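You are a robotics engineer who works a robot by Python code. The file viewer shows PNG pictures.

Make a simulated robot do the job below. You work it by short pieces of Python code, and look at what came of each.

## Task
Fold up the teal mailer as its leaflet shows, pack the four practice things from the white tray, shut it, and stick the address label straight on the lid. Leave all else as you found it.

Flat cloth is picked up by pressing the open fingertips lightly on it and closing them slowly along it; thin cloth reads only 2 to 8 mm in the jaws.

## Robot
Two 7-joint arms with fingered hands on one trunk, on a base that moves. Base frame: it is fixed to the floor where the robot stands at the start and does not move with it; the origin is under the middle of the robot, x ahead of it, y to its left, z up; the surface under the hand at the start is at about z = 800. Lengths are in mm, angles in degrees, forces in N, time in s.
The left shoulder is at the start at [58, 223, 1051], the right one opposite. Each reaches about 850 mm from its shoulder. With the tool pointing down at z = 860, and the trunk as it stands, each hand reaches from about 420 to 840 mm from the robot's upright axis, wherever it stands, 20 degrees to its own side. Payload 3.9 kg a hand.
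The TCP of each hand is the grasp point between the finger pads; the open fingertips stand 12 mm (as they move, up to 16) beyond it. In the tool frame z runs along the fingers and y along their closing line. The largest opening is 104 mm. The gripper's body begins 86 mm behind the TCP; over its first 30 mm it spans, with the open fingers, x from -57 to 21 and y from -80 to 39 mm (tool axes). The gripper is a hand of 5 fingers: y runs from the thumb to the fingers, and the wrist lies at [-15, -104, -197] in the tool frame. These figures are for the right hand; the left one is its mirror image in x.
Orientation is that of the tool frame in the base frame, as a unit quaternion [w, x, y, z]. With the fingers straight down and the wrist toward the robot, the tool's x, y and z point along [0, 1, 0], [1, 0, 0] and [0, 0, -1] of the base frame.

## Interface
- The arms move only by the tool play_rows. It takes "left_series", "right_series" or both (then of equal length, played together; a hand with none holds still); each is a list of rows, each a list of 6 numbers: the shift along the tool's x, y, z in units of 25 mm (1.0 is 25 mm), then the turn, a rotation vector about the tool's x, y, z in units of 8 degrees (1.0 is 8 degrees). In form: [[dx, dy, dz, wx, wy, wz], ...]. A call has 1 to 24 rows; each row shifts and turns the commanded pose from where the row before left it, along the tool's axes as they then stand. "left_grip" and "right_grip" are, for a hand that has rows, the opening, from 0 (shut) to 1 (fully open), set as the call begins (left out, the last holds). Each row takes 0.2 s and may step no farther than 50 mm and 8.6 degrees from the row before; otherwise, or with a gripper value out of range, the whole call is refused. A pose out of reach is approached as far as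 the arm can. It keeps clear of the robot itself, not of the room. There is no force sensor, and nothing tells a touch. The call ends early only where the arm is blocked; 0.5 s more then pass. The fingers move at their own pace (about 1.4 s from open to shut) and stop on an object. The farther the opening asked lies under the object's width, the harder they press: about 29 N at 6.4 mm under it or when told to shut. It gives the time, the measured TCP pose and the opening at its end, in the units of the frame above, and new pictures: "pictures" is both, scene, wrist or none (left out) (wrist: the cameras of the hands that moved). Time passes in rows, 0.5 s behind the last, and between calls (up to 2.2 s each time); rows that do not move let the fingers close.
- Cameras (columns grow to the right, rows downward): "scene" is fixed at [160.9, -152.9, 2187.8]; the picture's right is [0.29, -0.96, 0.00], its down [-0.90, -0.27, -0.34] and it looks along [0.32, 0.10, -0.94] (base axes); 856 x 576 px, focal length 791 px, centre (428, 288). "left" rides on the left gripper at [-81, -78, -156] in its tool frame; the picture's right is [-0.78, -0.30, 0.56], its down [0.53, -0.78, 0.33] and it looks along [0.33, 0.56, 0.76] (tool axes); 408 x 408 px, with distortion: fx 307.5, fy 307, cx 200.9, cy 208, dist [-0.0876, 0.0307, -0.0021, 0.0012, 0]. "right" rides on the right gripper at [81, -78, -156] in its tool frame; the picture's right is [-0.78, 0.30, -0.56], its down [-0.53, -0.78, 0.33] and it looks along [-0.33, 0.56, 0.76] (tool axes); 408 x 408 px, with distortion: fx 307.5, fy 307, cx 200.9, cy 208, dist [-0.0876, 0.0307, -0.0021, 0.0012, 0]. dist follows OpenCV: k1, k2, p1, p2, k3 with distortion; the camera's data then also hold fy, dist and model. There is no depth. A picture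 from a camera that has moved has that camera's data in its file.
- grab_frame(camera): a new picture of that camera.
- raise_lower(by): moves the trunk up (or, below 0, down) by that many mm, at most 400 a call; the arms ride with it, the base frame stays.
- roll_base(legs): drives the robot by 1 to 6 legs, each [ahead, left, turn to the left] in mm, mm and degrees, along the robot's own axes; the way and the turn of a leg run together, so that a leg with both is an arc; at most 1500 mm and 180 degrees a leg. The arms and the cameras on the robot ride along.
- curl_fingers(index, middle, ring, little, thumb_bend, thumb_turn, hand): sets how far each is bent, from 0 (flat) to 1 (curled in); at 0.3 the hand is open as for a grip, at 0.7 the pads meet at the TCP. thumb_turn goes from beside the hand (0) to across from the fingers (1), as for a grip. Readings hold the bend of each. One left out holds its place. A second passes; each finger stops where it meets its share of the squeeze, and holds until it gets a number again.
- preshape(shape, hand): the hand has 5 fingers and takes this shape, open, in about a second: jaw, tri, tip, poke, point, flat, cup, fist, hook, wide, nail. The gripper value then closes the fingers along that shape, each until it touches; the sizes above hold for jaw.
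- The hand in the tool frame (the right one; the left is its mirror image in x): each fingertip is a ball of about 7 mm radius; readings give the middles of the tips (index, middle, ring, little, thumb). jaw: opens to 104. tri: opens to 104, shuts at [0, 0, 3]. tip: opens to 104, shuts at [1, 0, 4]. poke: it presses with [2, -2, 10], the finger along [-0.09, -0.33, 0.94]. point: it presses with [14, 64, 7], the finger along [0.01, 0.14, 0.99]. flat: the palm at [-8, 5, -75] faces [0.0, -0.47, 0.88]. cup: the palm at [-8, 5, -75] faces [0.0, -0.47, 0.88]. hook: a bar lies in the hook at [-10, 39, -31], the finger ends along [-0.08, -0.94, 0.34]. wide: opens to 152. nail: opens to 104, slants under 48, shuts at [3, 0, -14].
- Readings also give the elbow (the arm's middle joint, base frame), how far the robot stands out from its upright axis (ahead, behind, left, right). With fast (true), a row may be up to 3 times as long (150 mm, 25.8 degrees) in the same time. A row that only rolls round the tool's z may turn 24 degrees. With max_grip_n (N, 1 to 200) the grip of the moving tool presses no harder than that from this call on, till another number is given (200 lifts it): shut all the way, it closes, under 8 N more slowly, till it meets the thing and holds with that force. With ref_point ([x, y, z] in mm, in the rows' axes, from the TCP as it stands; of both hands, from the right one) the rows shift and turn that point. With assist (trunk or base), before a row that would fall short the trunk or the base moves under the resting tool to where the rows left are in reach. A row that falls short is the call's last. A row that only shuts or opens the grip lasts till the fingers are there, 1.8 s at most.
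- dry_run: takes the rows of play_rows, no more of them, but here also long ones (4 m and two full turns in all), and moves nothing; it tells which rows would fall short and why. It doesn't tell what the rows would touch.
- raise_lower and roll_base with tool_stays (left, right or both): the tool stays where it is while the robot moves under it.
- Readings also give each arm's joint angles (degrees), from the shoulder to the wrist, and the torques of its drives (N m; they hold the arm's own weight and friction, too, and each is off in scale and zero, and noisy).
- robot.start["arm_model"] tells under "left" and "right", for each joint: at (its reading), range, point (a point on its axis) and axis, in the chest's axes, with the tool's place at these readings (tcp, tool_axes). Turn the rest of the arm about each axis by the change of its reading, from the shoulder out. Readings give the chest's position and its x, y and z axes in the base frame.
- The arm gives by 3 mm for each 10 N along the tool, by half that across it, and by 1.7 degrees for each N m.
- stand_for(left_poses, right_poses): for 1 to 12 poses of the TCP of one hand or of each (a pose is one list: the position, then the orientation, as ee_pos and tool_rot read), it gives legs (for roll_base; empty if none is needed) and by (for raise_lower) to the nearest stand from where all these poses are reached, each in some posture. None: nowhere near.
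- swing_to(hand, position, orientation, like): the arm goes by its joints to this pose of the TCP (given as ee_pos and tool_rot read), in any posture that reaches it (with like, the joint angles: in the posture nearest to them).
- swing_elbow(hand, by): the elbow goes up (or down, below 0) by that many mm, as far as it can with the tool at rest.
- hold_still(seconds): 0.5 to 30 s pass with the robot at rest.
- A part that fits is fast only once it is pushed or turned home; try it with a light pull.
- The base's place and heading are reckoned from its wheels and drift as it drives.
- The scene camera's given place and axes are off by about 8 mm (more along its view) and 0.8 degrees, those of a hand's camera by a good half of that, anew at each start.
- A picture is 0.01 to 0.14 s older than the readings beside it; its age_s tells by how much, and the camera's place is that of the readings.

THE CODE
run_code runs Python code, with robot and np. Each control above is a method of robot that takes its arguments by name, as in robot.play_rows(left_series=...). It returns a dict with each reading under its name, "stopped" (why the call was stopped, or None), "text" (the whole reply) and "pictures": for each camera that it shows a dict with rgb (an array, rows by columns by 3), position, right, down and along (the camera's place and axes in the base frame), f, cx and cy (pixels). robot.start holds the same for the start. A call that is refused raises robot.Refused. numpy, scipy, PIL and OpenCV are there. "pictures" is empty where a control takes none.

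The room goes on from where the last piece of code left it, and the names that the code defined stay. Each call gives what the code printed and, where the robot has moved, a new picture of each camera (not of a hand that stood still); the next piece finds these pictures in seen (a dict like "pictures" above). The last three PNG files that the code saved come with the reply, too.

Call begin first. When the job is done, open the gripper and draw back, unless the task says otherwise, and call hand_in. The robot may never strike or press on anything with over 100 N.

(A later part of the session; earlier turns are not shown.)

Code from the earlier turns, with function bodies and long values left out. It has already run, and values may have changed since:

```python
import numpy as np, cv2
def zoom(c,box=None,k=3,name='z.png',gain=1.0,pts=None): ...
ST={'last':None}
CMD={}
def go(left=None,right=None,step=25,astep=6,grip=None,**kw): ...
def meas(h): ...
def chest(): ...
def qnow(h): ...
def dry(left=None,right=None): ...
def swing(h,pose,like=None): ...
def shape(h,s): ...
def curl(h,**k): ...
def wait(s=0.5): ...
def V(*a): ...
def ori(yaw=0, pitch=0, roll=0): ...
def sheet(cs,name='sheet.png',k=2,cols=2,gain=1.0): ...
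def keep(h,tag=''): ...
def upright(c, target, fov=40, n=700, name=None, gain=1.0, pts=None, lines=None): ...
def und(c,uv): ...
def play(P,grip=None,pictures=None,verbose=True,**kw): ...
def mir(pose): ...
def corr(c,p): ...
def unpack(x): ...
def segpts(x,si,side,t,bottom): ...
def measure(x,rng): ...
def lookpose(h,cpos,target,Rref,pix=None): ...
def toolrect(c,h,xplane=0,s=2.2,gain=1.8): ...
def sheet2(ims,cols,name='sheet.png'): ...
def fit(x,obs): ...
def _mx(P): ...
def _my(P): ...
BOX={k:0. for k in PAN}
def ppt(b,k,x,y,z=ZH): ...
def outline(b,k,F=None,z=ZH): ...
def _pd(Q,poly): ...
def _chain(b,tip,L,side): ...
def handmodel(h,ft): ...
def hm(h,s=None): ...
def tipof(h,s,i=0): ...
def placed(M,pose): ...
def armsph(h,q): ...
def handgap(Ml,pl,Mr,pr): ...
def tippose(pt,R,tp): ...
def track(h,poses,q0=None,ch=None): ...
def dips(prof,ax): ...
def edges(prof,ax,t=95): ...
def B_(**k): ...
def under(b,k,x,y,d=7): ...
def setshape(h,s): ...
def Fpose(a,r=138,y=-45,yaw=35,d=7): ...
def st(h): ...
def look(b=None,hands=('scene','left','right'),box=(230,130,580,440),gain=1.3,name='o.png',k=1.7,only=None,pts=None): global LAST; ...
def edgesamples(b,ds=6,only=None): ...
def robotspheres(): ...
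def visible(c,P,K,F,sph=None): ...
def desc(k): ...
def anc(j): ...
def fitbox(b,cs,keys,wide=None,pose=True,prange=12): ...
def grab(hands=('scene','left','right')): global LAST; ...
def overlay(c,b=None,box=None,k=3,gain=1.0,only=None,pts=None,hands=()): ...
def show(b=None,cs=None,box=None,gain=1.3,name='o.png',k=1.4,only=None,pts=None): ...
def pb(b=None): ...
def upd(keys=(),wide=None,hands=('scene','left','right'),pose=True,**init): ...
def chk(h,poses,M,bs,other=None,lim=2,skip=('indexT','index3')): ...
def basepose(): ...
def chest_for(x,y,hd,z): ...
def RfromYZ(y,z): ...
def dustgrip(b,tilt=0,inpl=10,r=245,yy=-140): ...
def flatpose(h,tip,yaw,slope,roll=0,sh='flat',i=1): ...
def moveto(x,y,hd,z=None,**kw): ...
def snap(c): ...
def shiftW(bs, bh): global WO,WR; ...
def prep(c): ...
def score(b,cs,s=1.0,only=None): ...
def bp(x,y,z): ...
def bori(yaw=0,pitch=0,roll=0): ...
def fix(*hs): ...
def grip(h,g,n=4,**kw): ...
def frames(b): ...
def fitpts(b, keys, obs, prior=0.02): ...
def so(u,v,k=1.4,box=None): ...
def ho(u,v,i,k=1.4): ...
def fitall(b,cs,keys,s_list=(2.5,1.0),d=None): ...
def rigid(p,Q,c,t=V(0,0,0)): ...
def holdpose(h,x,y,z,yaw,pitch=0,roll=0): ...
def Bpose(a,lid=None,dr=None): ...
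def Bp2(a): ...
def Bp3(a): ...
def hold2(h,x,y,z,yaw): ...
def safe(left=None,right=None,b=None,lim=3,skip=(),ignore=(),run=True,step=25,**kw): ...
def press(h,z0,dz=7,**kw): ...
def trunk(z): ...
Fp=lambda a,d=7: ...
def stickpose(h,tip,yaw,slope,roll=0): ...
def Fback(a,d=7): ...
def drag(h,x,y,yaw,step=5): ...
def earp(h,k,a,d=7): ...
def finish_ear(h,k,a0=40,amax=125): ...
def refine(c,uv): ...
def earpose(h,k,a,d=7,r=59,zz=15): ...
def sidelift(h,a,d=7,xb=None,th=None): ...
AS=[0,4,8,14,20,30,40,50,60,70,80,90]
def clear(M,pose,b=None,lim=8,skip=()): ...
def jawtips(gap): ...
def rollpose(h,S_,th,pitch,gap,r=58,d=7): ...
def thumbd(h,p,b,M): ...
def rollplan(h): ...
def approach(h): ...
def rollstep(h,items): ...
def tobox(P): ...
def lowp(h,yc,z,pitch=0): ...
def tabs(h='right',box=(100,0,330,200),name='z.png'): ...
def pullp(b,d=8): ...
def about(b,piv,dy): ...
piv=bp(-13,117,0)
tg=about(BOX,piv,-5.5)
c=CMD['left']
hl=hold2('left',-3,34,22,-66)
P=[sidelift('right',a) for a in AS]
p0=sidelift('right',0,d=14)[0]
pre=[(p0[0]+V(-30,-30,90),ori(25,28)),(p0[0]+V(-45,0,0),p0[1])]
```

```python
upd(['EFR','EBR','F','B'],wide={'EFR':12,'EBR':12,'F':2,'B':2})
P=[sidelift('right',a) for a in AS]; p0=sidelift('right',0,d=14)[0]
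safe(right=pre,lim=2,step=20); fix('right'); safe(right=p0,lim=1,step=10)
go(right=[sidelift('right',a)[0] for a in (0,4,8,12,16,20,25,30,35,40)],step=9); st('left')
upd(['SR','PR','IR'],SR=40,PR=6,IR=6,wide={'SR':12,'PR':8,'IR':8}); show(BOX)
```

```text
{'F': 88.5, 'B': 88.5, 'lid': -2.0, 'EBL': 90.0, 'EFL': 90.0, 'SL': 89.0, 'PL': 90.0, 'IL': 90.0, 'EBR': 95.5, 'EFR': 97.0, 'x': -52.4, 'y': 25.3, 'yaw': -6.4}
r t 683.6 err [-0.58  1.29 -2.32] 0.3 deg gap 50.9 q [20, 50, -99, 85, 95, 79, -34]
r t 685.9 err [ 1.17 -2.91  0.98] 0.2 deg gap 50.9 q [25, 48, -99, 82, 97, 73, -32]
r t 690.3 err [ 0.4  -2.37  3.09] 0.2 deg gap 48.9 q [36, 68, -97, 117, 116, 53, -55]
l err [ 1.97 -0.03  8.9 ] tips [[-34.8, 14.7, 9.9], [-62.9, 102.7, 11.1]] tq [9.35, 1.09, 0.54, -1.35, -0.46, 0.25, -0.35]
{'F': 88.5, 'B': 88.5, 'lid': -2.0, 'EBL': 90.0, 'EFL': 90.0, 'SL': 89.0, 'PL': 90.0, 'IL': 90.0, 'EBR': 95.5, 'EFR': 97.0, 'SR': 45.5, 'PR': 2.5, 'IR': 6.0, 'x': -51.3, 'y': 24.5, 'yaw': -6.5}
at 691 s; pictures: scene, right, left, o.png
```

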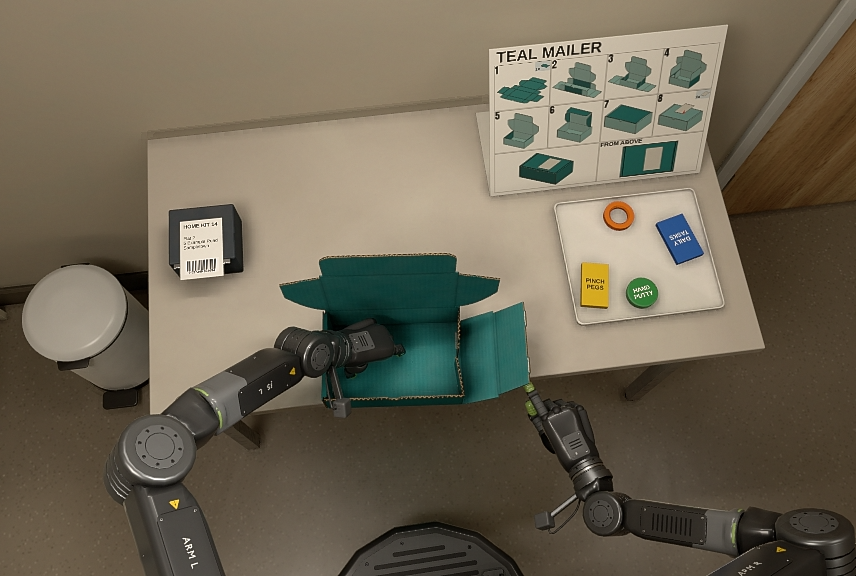

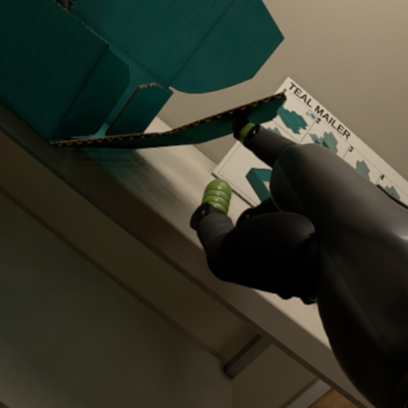

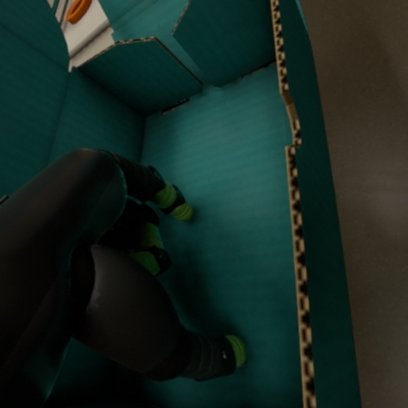

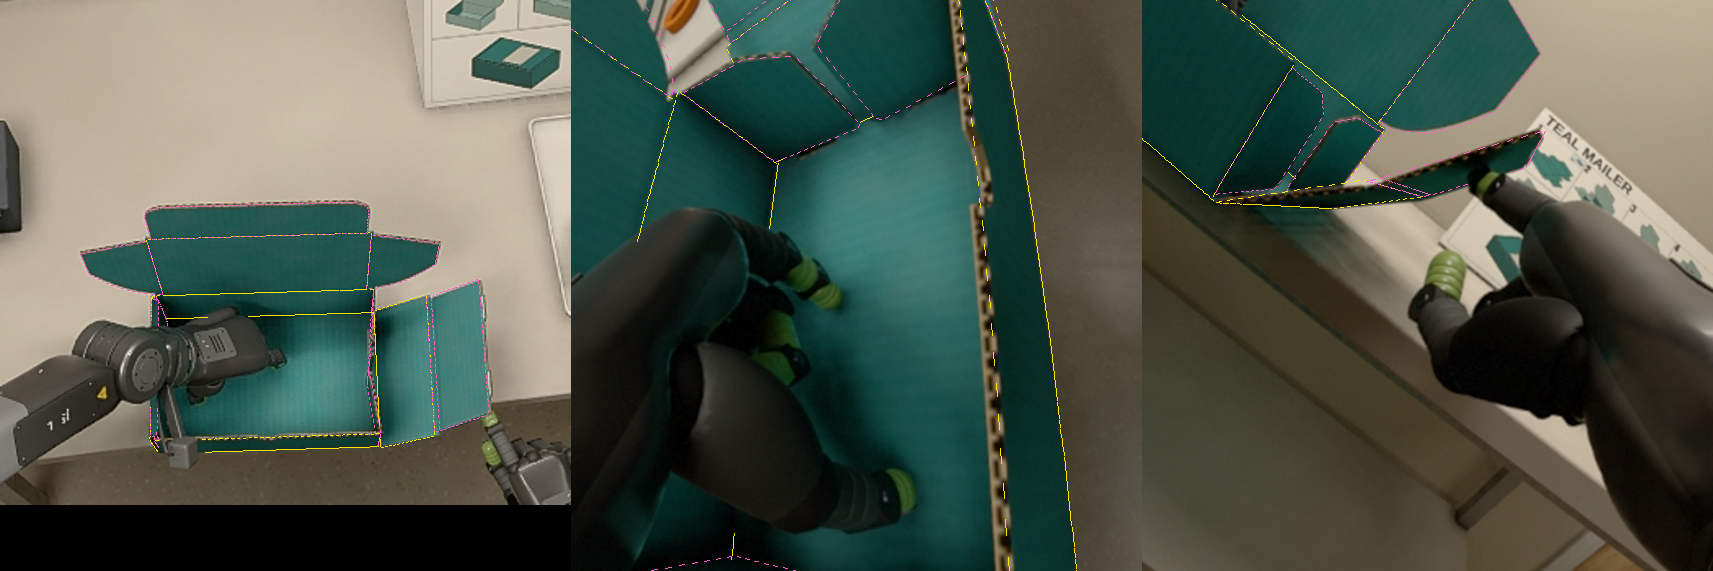

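```python
path=[sidelift('right',a,th=16)[0] for a in range(45,91,5)]+[sidelift('right',90,th=22)[0]]
go(right=path,step=10); st('left')
go(right=[sidelift('right',a,th=t,d=9)[0] for a,t in ((90,12),(80,8),(70,4),(60,0),(50,0))],step=14)
c=CMD['right']; go(right=[(c[0]+V(-40,-30,0),c[1]),(V(-170,-340,150),ori(55,30))],step=25)
setshape('right','jaw'); grip('right',68/104,n=3,max_grip_n=200)
upd(['SR','PR','IR'],SR=60,PR=0,IR=0,wide={'SR':12,'PR':4,'IR':4}); show(BOX)
RP=rollplan('right'); AP=approach('right')
r=dry(right=[a[0] for a in AP]+[r[3] for r in RP])
```

```text
r t 693.9 err [-0.3  -2.12  3.19] 0.3 deg gap 50.2 q [59, 68, -100, 127, 159, 31, -90]
l err [2.41 0.2  9.3 ] tips [[-34.4, 14.9, 10.2], [-62.2, 103.2, 10.1]] tq [8.77, 0.35, 0.48, -1.45, -0.37, 0.21, -0.27]
r t 696.2 err [-0.62 -3.49  2.95] 0.3 deg gap 52.4 q [36, 71, -94, 119, 119, 47, -57]
r t 698.6 err [-1.58 -2.05  2.3 ] 0.2 deg gap 50.3 q [42, 93, -68, 100, -8, 42, 74]
r t 702.7 err [-1.17 -2.36  2.2 ] 0.1 deg gap 69.7 q [42, 93, -68, 100, -8, 42, 74]
{'F': 88.5, 'B': 88.5, 'lid': -2.0, 'EBL': 90.0, 'EFL': 90.0, 'SL': 89.0, 'PL': 90.0, 'IL': 90.0, 'EBR': 95.5, 'EFR': 97.0, 'SR': 57.5, 'PR': -3.5, 'IR': 2.0, 'x': -51.9, 'y': 24.8, 'yaw': -6.5}
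90 28.0 68.0 [-75.35 -66.8   77.97] {'SR:thumbT': -0.5} 41.0
100 24.0 66.0 [-75.29 -66.23  70.12] {'SR:thumbT': -0.6} 36.2
110 20.0 63.0 [-75.35 -66.79  62.51] {'SR:thumbT': -0.2} 33.1
120 16.0 58.0 [-75.48 -67.93  55.48] {'SR:thumbT': -0.5} 30.5
130 12.666666666666668 52.0 [-75.71 -69.93  48.61] {'SR:thumbT': -0.7} 29.0
140 9.333333333333334 45.0 [-76.03 -72.76  42.5 ] {'SR:thumbT': -0.8} 30.5
150 6.0 37.0 [-76.42 -76.21  37.3 ] {'SR:thumb3': 3.0, 'SR:thumbT': -1.0} 33.5
160 4.0 28.0 [-76.91 -80.49  33.53] {'SR:thumbT': -1.0} 37.0
170 2.0 19.0 [-77.44 -85.17  31.13] {'SR:thumbT': -0.6} 41.6
180 0.0 10.0 [-77.98 -89.96  30.1 ] {'EBR:littleT': 2.0, 'EFR:index3': 1.0, 'EFR:middle3': 1.7, 'SR:thumbT': -0.2, 'IR:littleT': 2.5} 47.5
60 0 [ -92.25 -215.51   86.49] {} 194.6
60 0 [ -90.88 -203.46   93.49] {'IR:index2': -1.1, 'IR:index3': -1.1, 'IR:middle2': -6.5, 'IR:middle3': -6.5, 'IR:ring2': -4.9, 'IR:ring3': -4.9} 185.5
68 8 [ -87.98 -177.93  108.19] {'IR:index2': 2.2, 'IR:index3': 1.1, 'IR:middle2': -3.2, 'IR:middle3': -3.2, 'IR:ring2': -0.7, 'IR:ring3': -0.7} 166.6
76 14 [ -85.15 -153.    116.2 ] {'IR:index3': 2.6, 'IR:middle2': 0.6, 'IR:middle3': 0.2, 'IR:ring3': 2.7} 144.3
84 16 [ -82.7  -131.48  119.3 ] {'IR:middle3': 1.3} 124.5
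90 20 [ -80.56 -112.68  119.  ] {'IR:middle3': 2.3} 106.5
90 35 [-78.98 -98.7  115.47] {} 90.4
90 50 [-77.58 -86.44 108.33] {} 74.3
90 65 [-76.53 -77.13  98.78] {} 59.7
90 78 [-75.88 -71.49  88.38] {} 49.7
every row is in reach
right fingertips at the last pose, as now bent (base frame): [[477.0, -78.0, 827.0], [493.0, -73.0, 827.0], [509.0, -67.0, 831.0], [523.0, -60.0, 844.0], [510.0, -154.0, 828.0]]
at 703 s; pictures: scene, right, o.png
```

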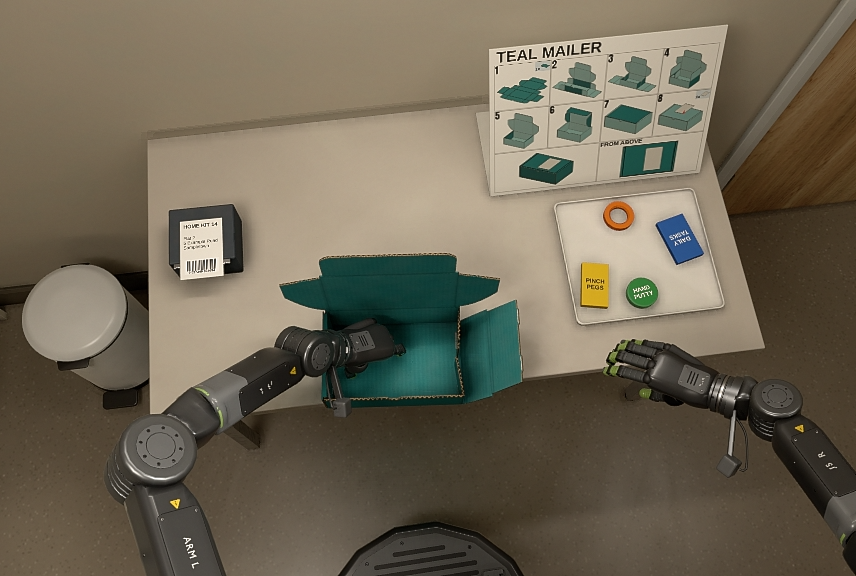

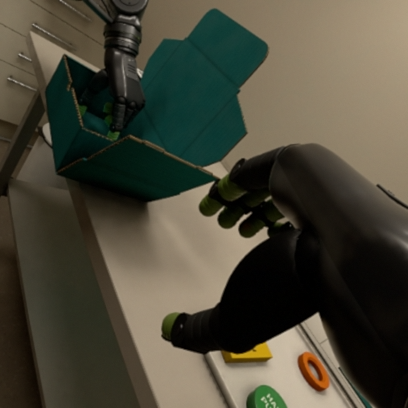

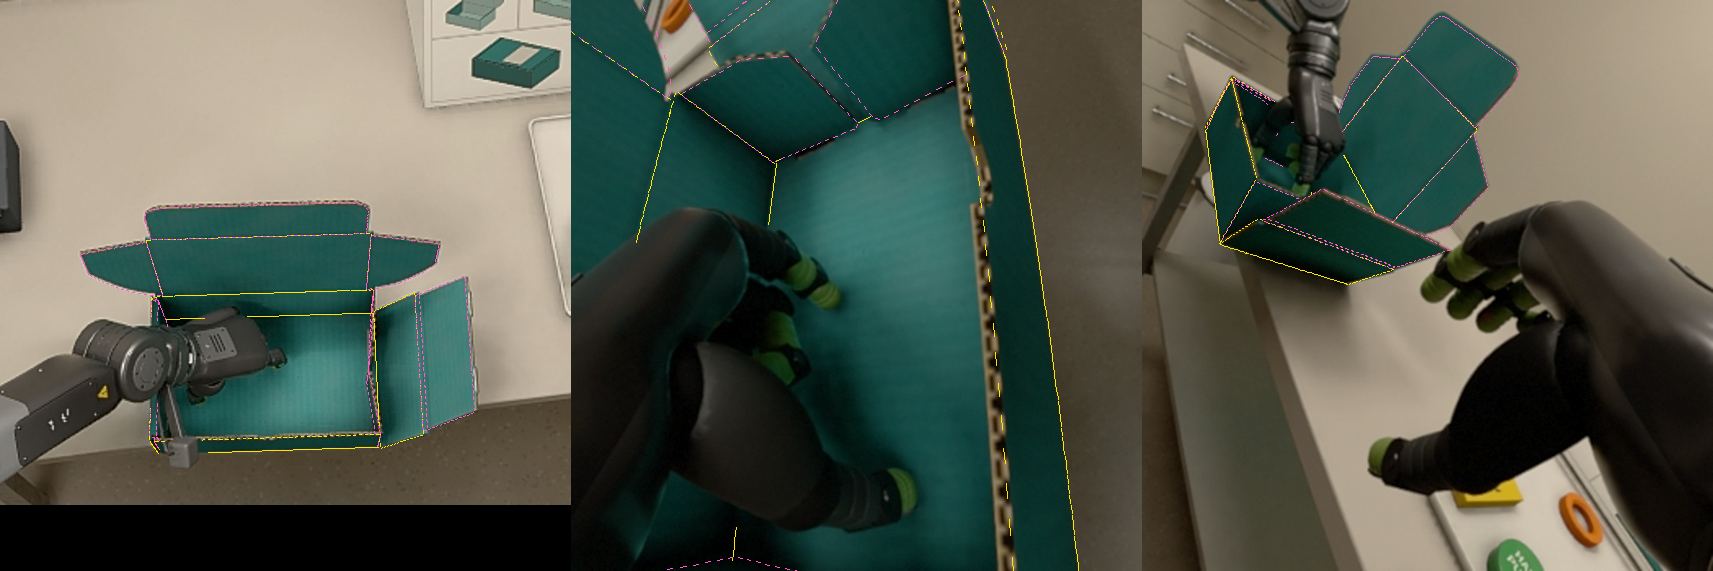

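```python
p0=AP[0][0]; safe(right=[(p0[0]+V(-20,-50,10),p0[1]),(p0[0]+V(0,-6,-2),p0[1])],step=20,lim=0); fix('right')
go(right=[a[0] for a in AP[1:6]],step=8); st('left')
go(right=[a[0] for a in AP[6:]],step=6); st('left')
upd(['SR','PR','IR'],SR=90,PR=38,IR=38,wide={'SR':4,'PR':10,'IR':10}); show(BOX)
```

```text
r t 705.2 err [1.68 1.23 1.21] 0.5 deg gap 69.7 q [49, 51, -68, 58, -16, 78, 67]
r t 709.6 err [ 0.75 -2.54  0.2 ] 0.2 deg gap 67.8 q [53, 50, -70, 77, -22, 57, 78]
l err [ 3.2  -0.94  9.7 ] tips [[-34.3, 13.1, 10.5], [-61.6, 102.0, 11.4]] tq [8.55, 0.9, 0.27, -1.4, -0.43, 0.25, -0.32]
r t 712.4 err [ 0.7  -1.58  0.32] 0.4 deg gap 69.0 q [61, 46, -80, 81, -35, 45, 90]
l err [ 3.42 -0.94  9.4 ] tips [[-34.0, 13.2, 10.0], [-61.5, 102.0, 11.3]] tq [9.35, 0.34, -0.06, -1.55, -0.47, 0.36, -0.34]
{'F': 88.5, 'B': 88.5, 'lid': -2.0, 'EBL': 90.0, 'EFL': 90.0, 'SL': 89.0, 'PL': 90.0, 'IL': 90.0, 'EBR': 95.5, 'EFR': 97.0, 'SR': 90.0, 'PR': 38.0, 'IR': 38.0, 'x': -51.6, 'y': 26.0, 'yaw': -6.4}
at 712 s; pictures: scene, right, left, o.png
```

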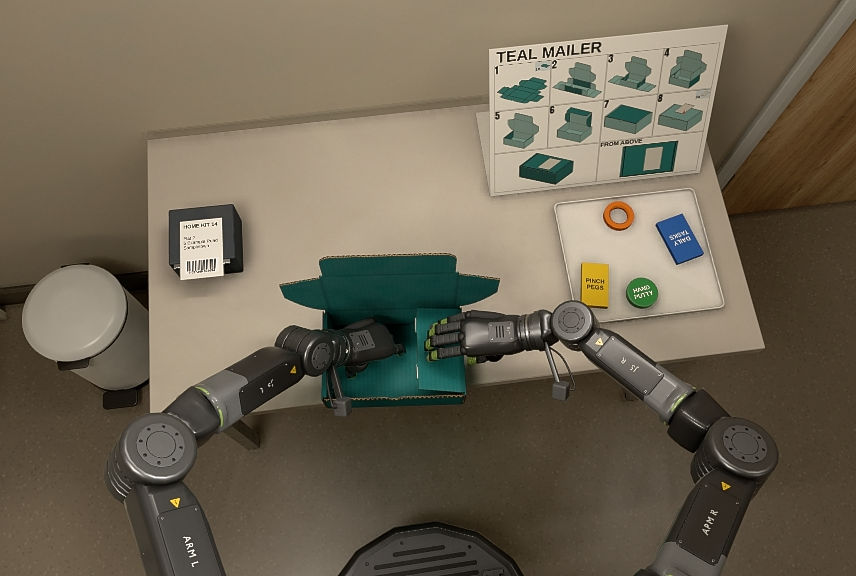

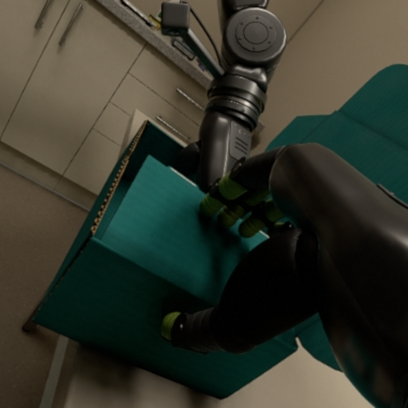

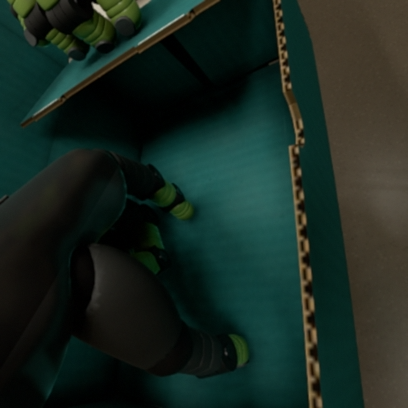

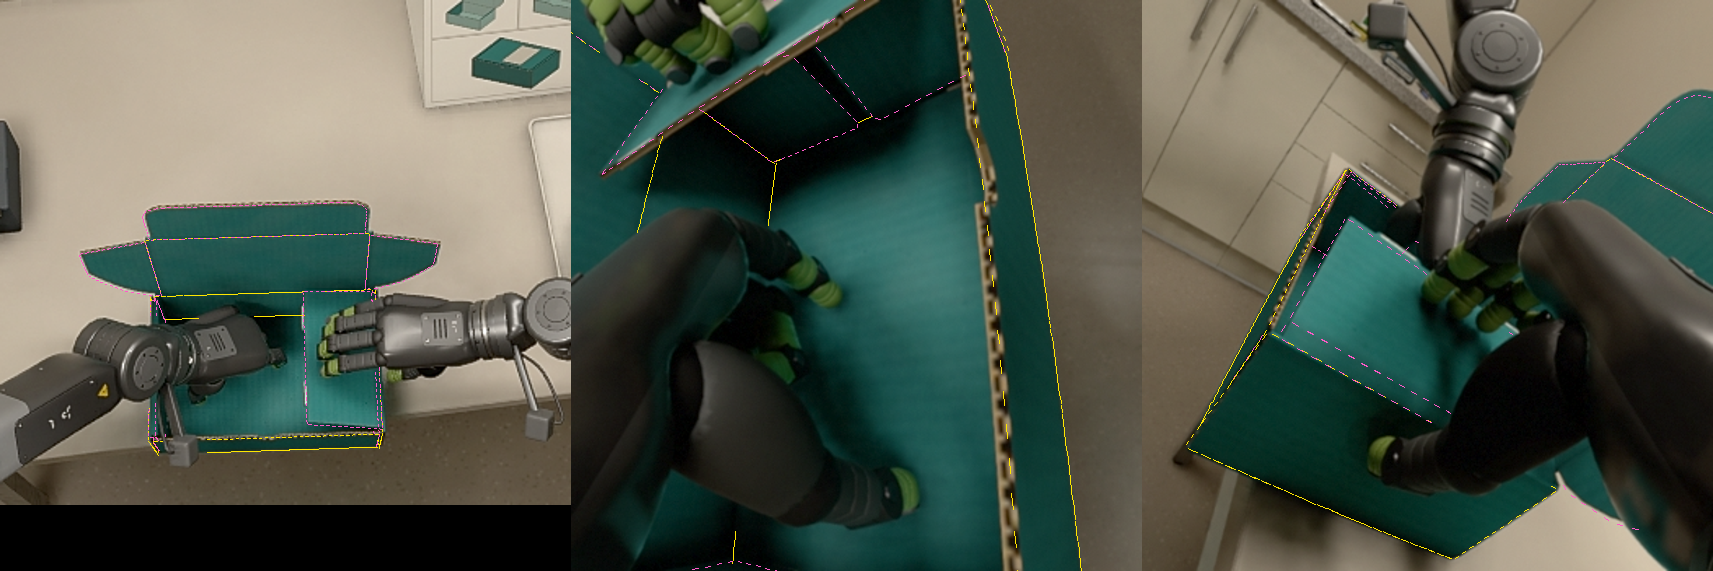

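```python
import inspect
print(BOX)
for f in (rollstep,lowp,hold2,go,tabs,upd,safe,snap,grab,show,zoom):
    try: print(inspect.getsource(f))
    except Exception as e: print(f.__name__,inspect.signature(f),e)
print(st('right'),st('left'))
print(len(RP)); print(RP[0])
```

```text
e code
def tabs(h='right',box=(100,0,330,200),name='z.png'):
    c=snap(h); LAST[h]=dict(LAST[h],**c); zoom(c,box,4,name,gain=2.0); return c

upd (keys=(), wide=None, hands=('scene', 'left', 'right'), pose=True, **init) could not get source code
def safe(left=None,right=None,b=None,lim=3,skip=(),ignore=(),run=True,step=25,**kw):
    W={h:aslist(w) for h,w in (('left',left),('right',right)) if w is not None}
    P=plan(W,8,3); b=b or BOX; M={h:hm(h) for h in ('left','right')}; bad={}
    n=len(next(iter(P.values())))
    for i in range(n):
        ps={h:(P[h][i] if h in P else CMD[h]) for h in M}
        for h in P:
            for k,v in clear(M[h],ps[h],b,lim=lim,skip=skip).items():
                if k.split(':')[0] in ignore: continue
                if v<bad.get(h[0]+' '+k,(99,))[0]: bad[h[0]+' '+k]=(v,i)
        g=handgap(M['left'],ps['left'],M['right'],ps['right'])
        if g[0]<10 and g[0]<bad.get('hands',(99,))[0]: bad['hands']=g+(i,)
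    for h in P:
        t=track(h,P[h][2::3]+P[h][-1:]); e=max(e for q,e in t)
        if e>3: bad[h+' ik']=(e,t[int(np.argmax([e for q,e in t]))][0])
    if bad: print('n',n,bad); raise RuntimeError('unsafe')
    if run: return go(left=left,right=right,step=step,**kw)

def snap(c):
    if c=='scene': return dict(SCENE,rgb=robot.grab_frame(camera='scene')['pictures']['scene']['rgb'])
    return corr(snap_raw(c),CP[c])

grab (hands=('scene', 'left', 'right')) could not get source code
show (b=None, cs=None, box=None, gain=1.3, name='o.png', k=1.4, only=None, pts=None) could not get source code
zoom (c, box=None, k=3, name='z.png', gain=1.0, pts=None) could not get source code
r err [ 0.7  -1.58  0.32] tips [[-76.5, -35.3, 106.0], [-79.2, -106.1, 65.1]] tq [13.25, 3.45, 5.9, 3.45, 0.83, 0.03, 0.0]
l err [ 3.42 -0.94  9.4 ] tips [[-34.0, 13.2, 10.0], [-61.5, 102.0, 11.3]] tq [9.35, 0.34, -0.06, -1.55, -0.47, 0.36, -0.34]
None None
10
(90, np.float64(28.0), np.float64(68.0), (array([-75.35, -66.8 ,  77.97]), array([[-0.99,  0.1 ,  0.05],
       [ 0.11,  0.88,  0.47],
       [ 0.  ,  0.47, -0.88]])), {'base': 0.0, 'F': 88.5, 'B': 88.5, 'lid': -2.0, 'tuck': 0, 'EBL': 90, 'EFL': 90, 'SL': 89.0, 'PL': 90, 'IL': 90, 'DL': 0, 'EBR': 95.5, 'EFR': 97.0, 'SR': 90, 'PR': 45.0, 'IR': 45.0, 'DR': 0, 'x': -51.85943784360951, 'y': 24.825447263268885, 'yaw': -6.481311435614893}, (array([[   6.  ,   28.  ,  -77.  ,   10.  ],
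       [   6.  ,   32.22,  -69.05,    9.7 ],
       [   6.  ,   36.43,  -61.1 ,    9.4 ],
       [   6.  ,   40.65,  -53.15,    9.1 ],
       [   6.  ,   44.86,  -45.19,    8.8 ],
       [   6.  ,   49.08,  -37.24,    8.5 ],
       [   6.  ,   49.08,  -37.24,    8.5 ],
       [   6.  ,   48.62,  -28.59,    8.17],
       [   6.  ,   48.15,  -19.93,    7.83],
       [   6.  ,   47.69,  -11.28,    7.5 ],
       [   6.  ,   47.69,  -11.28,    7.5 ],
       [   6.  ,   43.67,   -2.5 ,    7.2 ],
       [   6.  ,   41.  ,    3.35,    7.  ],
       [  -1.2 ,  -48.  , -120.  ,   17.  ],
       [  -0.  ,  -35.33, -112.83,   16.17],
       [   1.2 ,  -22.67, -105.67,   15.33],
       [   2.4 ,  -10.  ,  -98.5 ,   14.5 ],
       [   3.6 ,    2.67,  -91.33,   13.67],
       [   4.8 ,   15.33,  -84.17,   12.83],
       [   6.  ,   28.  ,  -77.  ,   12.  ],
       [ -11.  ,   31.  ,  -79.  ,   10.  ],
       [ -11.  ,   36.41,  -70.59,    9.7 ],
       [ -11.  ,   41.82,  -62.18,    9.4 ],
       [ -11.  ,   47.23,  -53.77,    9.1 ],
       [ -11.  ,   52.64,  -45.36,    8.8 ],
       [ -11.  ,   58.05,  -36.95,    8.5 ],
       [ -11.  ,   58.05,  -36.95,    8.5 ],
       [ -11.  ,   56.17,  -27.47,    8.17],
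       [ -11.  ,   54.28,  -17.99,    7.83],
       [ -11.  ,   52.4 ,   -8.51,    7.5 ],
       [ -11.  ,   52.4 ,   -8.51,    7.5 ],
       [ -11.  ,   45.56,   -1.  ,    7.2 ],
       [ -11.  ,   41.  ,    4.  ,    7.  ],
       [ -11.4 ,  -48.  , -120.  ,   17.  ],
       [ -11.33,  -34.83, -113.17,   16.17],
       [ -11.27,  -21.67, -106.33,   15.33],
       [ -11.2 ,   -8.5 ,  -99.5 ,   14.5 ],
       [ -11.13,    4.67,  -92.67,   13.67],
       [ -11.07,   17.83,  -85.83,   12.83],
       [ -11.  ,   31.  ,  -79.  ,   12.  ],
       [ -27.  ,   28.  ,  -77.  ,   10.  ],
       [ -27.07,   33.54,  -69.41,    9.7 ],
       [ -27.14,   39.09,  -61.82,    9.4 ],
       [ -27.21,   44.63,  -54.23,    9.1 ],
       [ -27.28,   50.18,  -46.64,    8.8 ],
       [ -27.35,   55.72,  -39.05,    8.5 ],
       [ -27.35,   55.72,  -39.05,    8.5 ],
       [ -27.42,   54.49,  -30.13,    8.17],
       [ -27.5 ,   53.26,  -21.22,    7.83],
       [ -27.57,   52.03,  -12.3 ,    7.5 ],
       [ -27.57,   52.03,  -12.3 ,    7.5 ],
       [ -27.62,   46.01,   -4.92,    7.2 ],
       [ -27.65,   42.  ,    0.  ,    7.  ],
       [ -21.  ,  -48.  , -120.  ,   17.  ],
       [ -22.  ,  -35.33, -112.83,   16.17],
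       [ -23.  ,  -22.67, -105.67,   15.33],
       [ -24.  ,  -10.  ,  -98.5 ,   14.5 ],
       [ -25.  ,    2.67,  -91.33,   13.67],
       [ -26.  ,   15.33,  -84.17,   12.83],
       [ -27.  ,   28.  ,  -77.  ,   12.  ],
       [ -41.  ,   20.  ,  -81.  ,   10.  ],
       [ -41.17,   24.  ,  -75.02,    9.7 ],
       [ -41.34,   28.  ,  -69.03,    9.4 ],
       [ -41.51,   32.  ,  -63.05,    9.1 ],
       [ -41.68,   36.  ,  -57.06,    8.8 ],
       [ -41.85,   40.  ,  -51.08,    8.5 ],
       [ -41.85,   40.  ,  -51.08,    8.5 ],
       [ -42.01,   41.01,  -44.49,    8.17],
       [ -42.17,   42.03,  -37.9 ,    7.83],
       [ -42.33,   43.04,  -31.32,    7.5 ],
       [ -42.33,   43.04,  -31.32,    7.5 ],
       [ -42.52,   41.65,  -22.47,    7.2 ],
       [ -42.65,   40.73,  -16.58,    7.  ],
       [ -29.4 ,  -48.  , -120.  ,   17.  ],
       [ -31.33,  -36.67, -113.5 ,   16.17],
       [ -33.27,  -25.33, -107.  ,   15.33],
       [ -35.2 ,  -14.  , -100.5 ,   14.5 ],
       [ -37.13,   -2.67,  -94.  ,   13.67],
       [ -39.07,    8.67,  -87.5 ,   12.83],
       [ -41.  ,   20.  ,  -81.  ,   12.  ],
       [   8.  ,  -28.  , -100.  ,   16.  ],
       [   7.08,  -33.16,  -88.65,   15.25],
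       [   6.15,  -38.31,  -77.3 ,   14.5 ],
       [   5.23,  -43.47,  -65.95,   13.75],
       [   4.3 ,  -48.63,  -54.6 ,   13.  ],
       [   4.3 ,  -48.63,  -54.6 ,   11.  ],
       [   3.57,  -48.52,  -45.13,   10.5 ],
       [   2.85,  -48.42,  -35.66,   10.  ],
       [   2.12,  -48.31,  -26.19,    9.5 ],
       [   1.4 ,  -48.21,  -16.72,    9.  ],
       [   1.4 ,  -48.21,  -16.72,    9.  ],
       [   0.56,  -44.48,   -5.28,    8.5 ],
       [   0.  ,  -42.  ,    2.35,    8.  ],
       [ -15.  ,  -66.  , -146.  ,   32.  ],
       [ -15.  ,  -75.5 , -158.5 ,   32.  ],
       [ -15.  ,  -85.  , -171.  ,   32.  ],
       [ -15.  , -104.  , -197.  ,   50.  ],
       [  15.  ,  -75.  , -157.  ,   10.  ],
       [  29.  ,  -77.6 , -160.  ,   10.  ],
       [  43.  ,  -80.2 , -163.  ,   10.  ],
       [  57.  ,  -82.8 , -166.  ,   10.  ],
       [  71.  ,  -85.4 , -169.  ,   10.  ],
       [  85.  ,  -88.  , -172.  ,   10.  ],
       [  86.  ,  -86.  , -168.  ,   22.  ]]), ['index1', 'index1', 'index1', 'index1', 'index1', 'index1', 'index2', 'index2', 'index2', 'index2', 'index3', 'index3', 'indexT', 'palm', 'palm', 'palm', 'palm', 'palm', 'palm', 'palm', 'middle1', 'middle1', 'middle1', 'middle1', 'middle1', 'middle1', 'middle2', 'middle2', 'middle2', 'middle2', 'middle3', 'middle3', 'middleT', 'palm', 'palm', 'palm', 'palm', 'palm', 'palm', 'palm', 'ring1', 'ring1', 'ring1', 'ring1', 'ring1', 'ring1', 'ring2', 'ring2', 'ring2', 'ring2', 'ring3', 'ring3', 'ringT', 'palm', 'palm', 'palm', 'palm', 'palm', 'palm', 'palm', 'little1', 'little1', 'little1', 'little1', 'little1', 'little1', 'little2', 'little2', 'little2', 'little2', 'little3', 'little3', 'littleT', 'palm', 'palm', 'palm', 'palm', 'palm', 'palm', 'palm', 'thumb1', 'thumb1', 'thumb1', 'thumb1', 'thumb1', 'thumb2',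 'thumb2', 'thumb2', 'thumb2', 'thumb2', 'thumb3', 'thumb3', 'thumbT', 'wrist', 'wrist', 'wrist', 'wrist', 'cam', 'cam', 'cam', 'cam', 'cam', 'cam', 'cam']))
at 712 s; pictures: none, as the robot has not moved
```

```python
for r in RP: print(r[:3], np.round(r[3][0],1), r[4]['PR'], r[4]['IR'])
rollstep('right',RP[:6])
st('right'); st('left')
grab(); show(BOX)
```

```text
(90, np.float64(28.0), np.float64(68.0)) [-75.4 -66.8  78. ] 45.0 45.0
(100, np.float64(24.0), np.float64(66.0)) [-75.3 -66.2  70.1] 50.0 50.0
(110, np.float64(20.0), np.float64(63.0)) [-75.4 -66.8  62.5] 55.0 55.0
(120, np.float64(16.0), np.float64(58.0)) [-75.5 -67.9  55.5] 60.0 60.0
(130, np.float64(12.666666666666668), np.float64(52.0)) [-75.7 -69.9  48.6] 65.0 65.0
(140, np.float64(9.333333333333334), np.float64(45.0)) [-76.  -72.8  42.5] 70.0 70.0
(150, np.float64(6.0), np.float64(37.0)) [-76.4 -76.2  37.3] 75.0 75.0
(160, np.float64(4.0), np.float64(28.0)) [-76.9 -80.5  33.5] 80.0 80.0
(170, np.float64(2.0), np.float64(19.0)) [-77.4 -85.2  31.1] 85.0 85.0
(180, np.float64(0.0), np.float64(10.0)) [-78.  -90.   30.1] 90.0 90.0
r t 713.5 err [ 1.31 -3.38  0.83] 0.5 deg gap 69.0 q [62, 45, -83, 80, -37, 44, 92]
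r t 714.5 err [ 1.61 -2.24 -0.32] 0.4 deg gap 69.0 q [65, 44, -86, 81, -41, 42, 96]
r t 716.2 err [ 0.05 -2.79  1.19] 0.4 deg gap 63.5 q [68, 43, -90, 82, -45, 41, 101]
r t 717.2 err [ 1.04 -2.17 -0.58] 0.4 deg gap 58.5 q [71, 42, -94, 82, -49, 40, 106]
r t 718.1 err [ 0.03 -2.79 -0.01] 0.5 deg gap 48.0 q [73, 42, -97, 82, -52, 39, 109]
r t 719.1 err [ 0.3  -1.93  1.1 ] 0.4 deg gap 43.4 q [75, 40, -100, 82, -54, 39, 113]
r err [ 0.3  -1.93  1.1 ] tips [[-78.6, -46.7, 45.2], [-79.2, -100.9, 37.6]] tq [13.25, 0.67, 5.28, 1.75, 0.26, -0.25, -0.05]
l err [ 3.11 -0.9   9.5 ] tips [[-34.3, 13.2, 10.1], [-61.9, 101.9, 11.5]] tq [9.6, 0.8, -0.12, -1.74, -0.53, 0.38, -0.32]
at 719 s; pictures: scene, right, o.png
```

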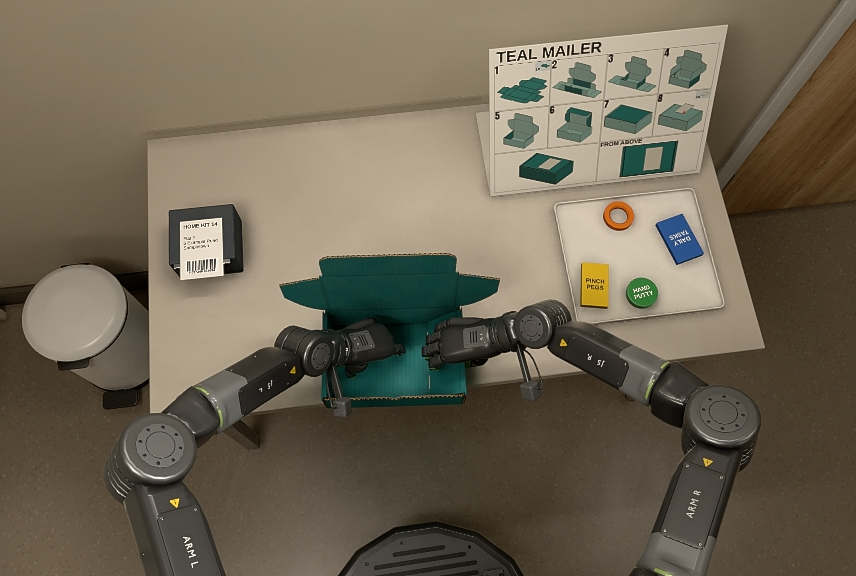

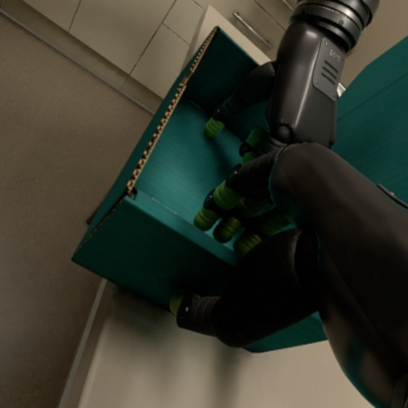

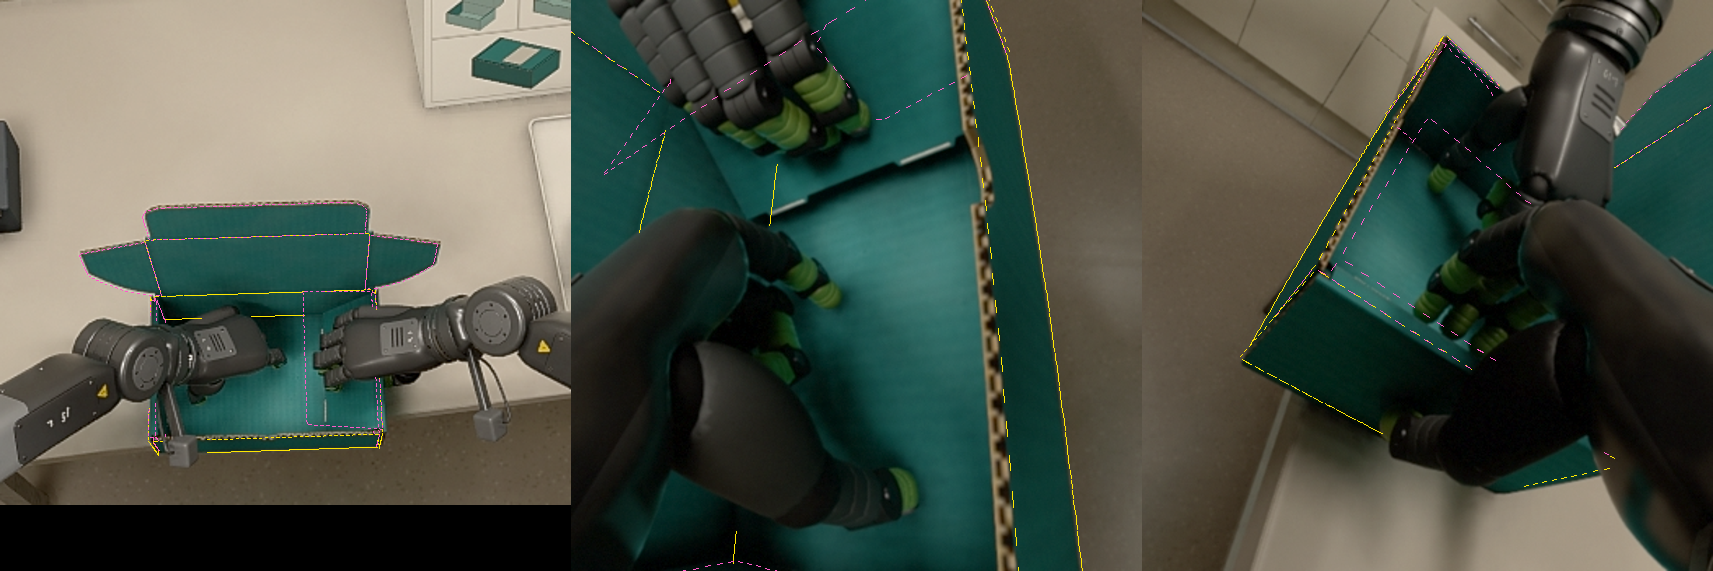

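```python
rollstep('right',RP[6:8])
st('right'); st('left')
tabs('left',(90,40,330,220))
```

```text
r t 720.0 err [-0.52 -3.88  1.1 ] 0.7 deg gap 32.3 q [77, 39, -103, 82, -57, 39, 117]
r t 721.0 err [-1.03 -3.33  1.57] 0.8 deg gap 26.3 q [79, 39, -104, 82, -59, 39, 119]
r err [-1.03 -3.33  1.57] tips [[-81.9, -65.2, 32.8], [-79.3, -100.6, 31.8]] tq [12.34, -1.7, 4.6, 1.71, 0.38, -0.46, 0.1]
l err [ 2.83 -0.77  9.4 ] tips [[-34.7, 13.3, 10.1], [-61.6, 102.2, 11.1]] tq [9.39, 0.88, 0.41, -1.37, -0.43, 0.3, -0.34]
at 721 s; pictures: scene, right, z.png
```

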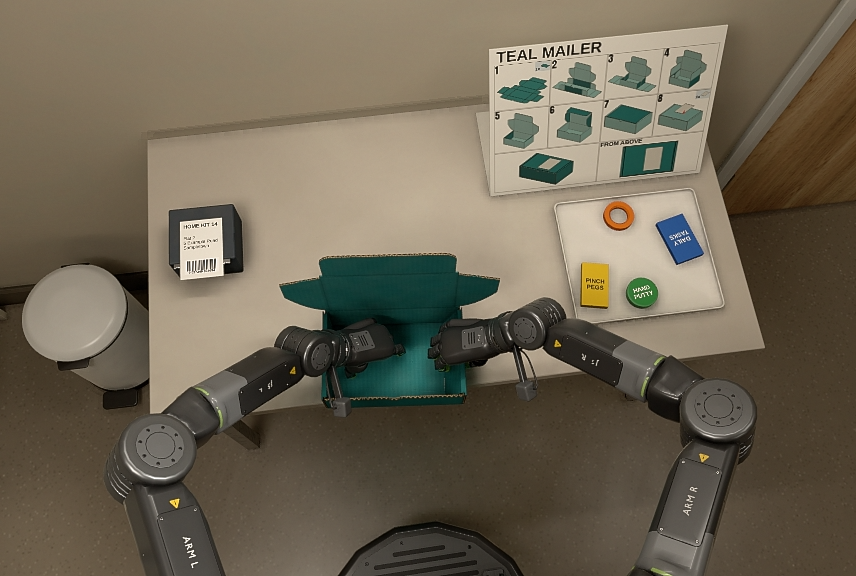

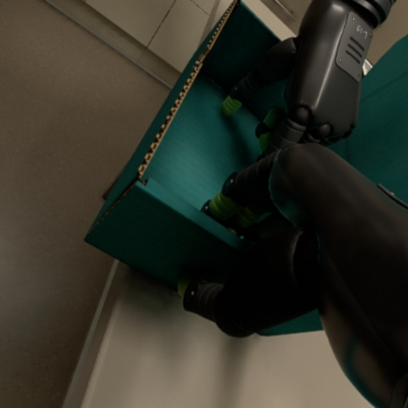

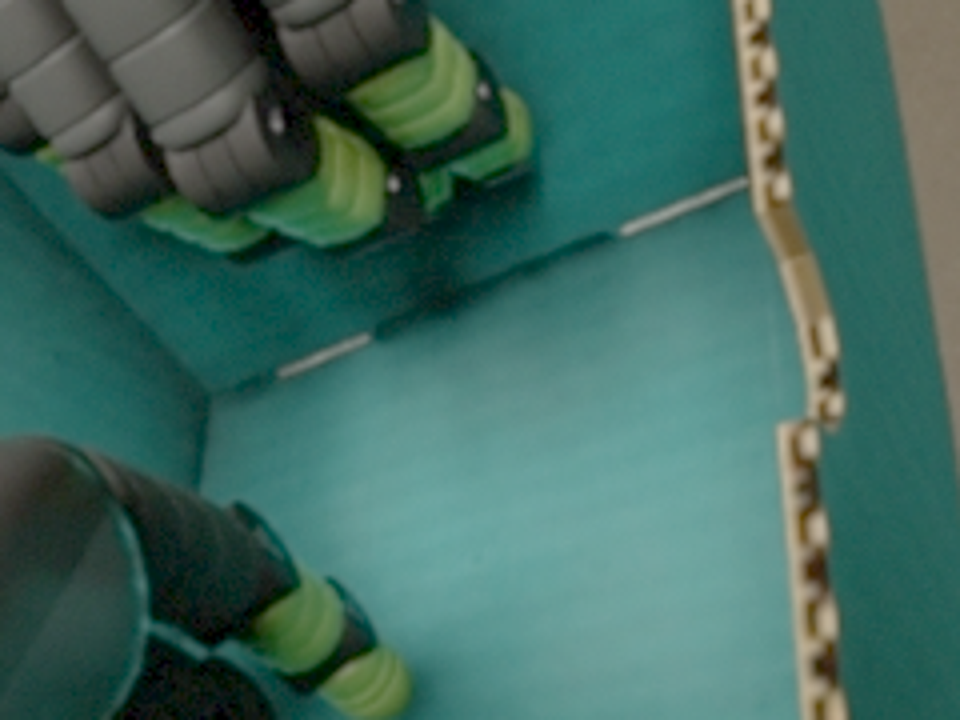

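```python
go(right=lowp('right',109,38),grip={'right':32/104}); fix('right'); st('right')
go(right=[lowp('right',107,28),lowp('right',106,18)],grip={'right':36/104}); st('right')
tabs('left',(90,40,330,220),'z1.png')
go(right=[lowp('right',109,18.5,1),lowp('right',112,19,2),lowp('right',115,19.5,3),lowp('right',116,20,4),lowp('right',116,20,4),lowp('right',116,20,4)],step=5,grip={'right':0},max_grip_n=200)
st('right'); st('left')
tabs('left',(90,40,330,220),'z2.png')
```

```text
r t 722.6 err [ 0.54 -2.37  1.3 ] 0.6 deg gap 32.2 q [82, 37, -108, 83, -62, 39, 124]
r err [ 0.66 -1.65 -1.5 ] tips [[-79.8, -61.1, 32.8], [-78.5, -102.6, 34.4]] tq [14.63, 0.21, 5.79, 1.26, 0.35, -0.21, 0.04]
r t 724.2 err [-0.52 -1.02  0.7 ] 0.4 deg gap 35.9 q [79, 35, -108, 80, -62, 39, 122]
r err [-0.52 -1.02  0.7 ] tips [[-80.2, -54.5, 14.8], [-79.1, -102.9, 16.5]] tq [13.89, 0.04, 6.15, 1.54, 0.36, -0.44, -0.02]
r t 725.9 err [-0.58 -2.48 -4.4 ] 0.4 deg gap 10.6 q [76, 39, -103, 80, -58, 39, 115]
r err [-0.58 -2.48 -4.4 ] tips [[-83.2, -79.9, 12.8], [-78.7, -98.7, 14.8]] tq [17.16, -3.14, 8.68, 2.96, 2.05, -0.99, 0.07]
l err [ 3.6  -1.02  9.6 ] tips [[-33.5, 14.0, 10.3], [-60.9, 101.9, 10.7]] tq [9.11, -0.21, 0.04, -1.5, -0.43, 0.32, -0.3]
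at 726 s; pictures: scene, right, z1.png, z2.png
```

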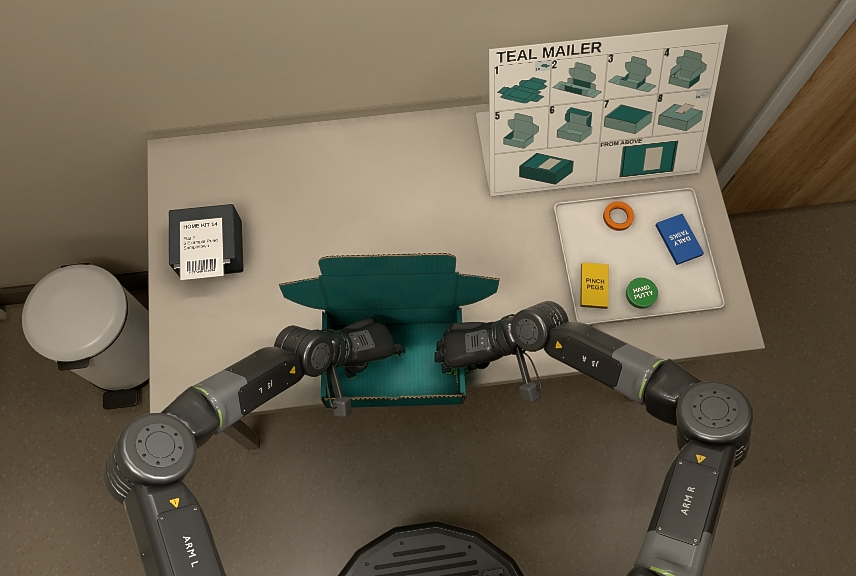

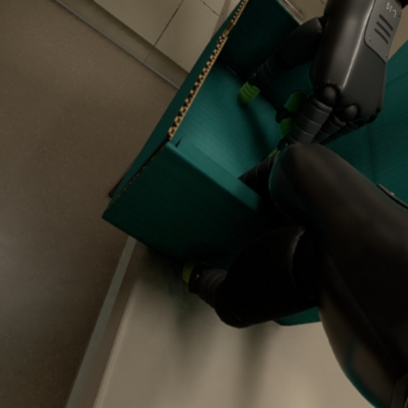

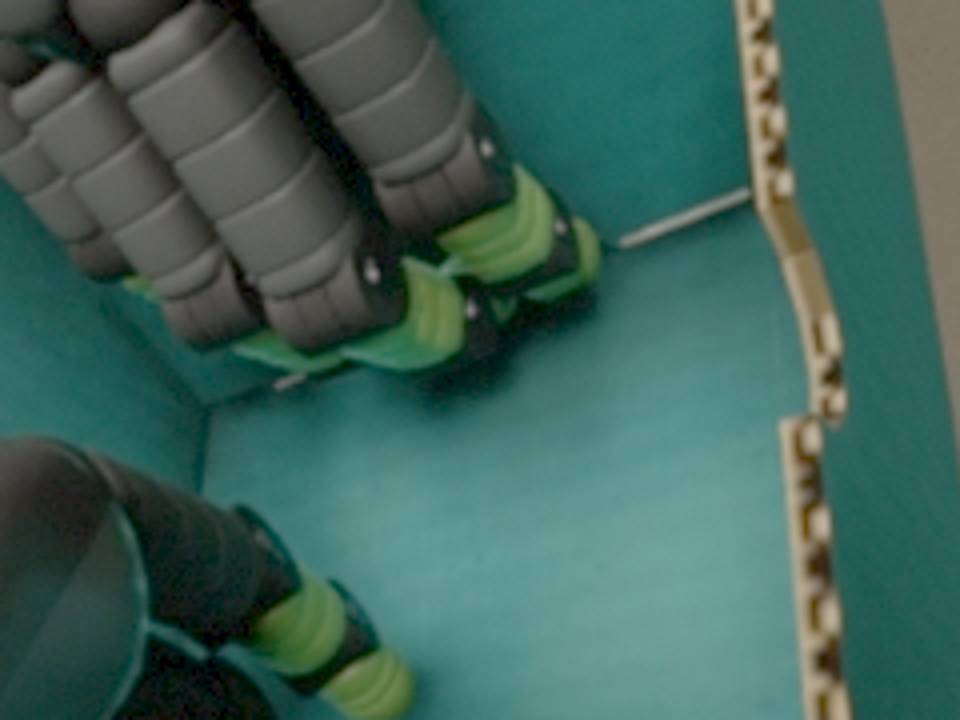

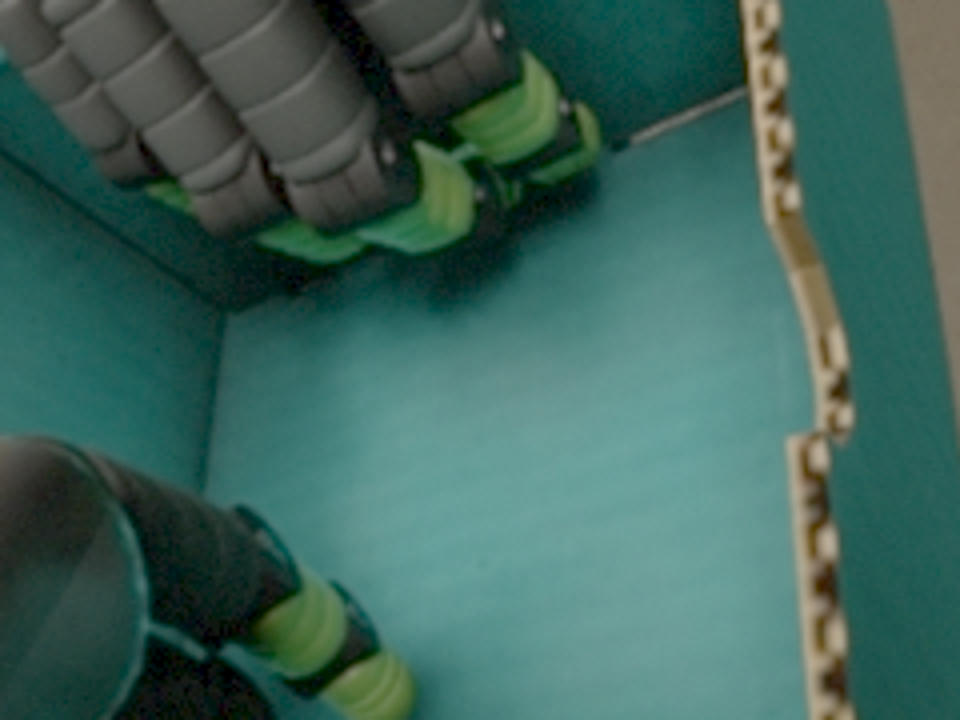

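```python
go(right=[lowp('right',116,20,3)]*3,grip={'right':40/104}); wait(1.0); st('right')
tabs('left',(90,40,330,220),'z1.png')
go(right=[lowp('right',116,60,3),lowp('right',116,110,3)]); st('right')
tabs('left',(90,20,330,200),'z2.png')
grab(); upd(['SR'],SR=89,PR=90,IR=90,EBR=90,EFR=90); print(BOX); show(BOX)
```

```text
r t 727.1 err [-1.84  0.   -1.2 ] 0.6 deg gap 36.4 q [77, 38, -104, 80, -59, 40, 117]
r err [-0.7  -0.87 -2.8 ] tips [[-81.5, -60.4, 15.2], [-81.1, -116.8, 13.2]] tq [15.16, 1.56, 5.74, 0.93, 0.64, -0.26, 0.02]
r t 729.3 err [-0.39 -0.68  0.6 ] 0.6 deg gap 39.8 q [89, 42, -106, 89, -58, 44, 125]
r err [-0.39 -0.68  0.6 ] tips [[-81.2, -60.3, 108.5], [-80.8, -116.6, 106.6]] tq [14.28, -0.33, 7.24, 0.43, 0.78, -0.27, -0.06]
{'F': 88.5, 'B': 88.5, 'lid': -2.0, 'EBL': 90.0, 'EFL': 90.0, 'SL': 89.0, 'PL': 90.0, 'IL': 90.0, 'EBR': 90.0, 'EFR': 90.0, 'SR': 89.0, 'PR': 90.0, 'IR': 90.0, 'x': -50.6, 'y': 25.4, 'yaw': -6.7}
{'base': 0.0, 'F': 88.5, 'B': 88.5, 'lid': -2.0, 'tuck': 0, 'EBL': 90, 'EFL': 90, 'SL': 89.0, 'PL': 90, 'IL': 90, 'DL': 0, 'EBR': 90, 'EFR': 90, 'SR': 89.0, 'PR': 90, 'IR': 90, 'DR': 0, 'x': -50.5521788460938, 'y': 25.436580440169273, 'yaw': -6.676536209301428}
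at 729 s; pictures: scene, right, z1.png, z2.png, o.png
```

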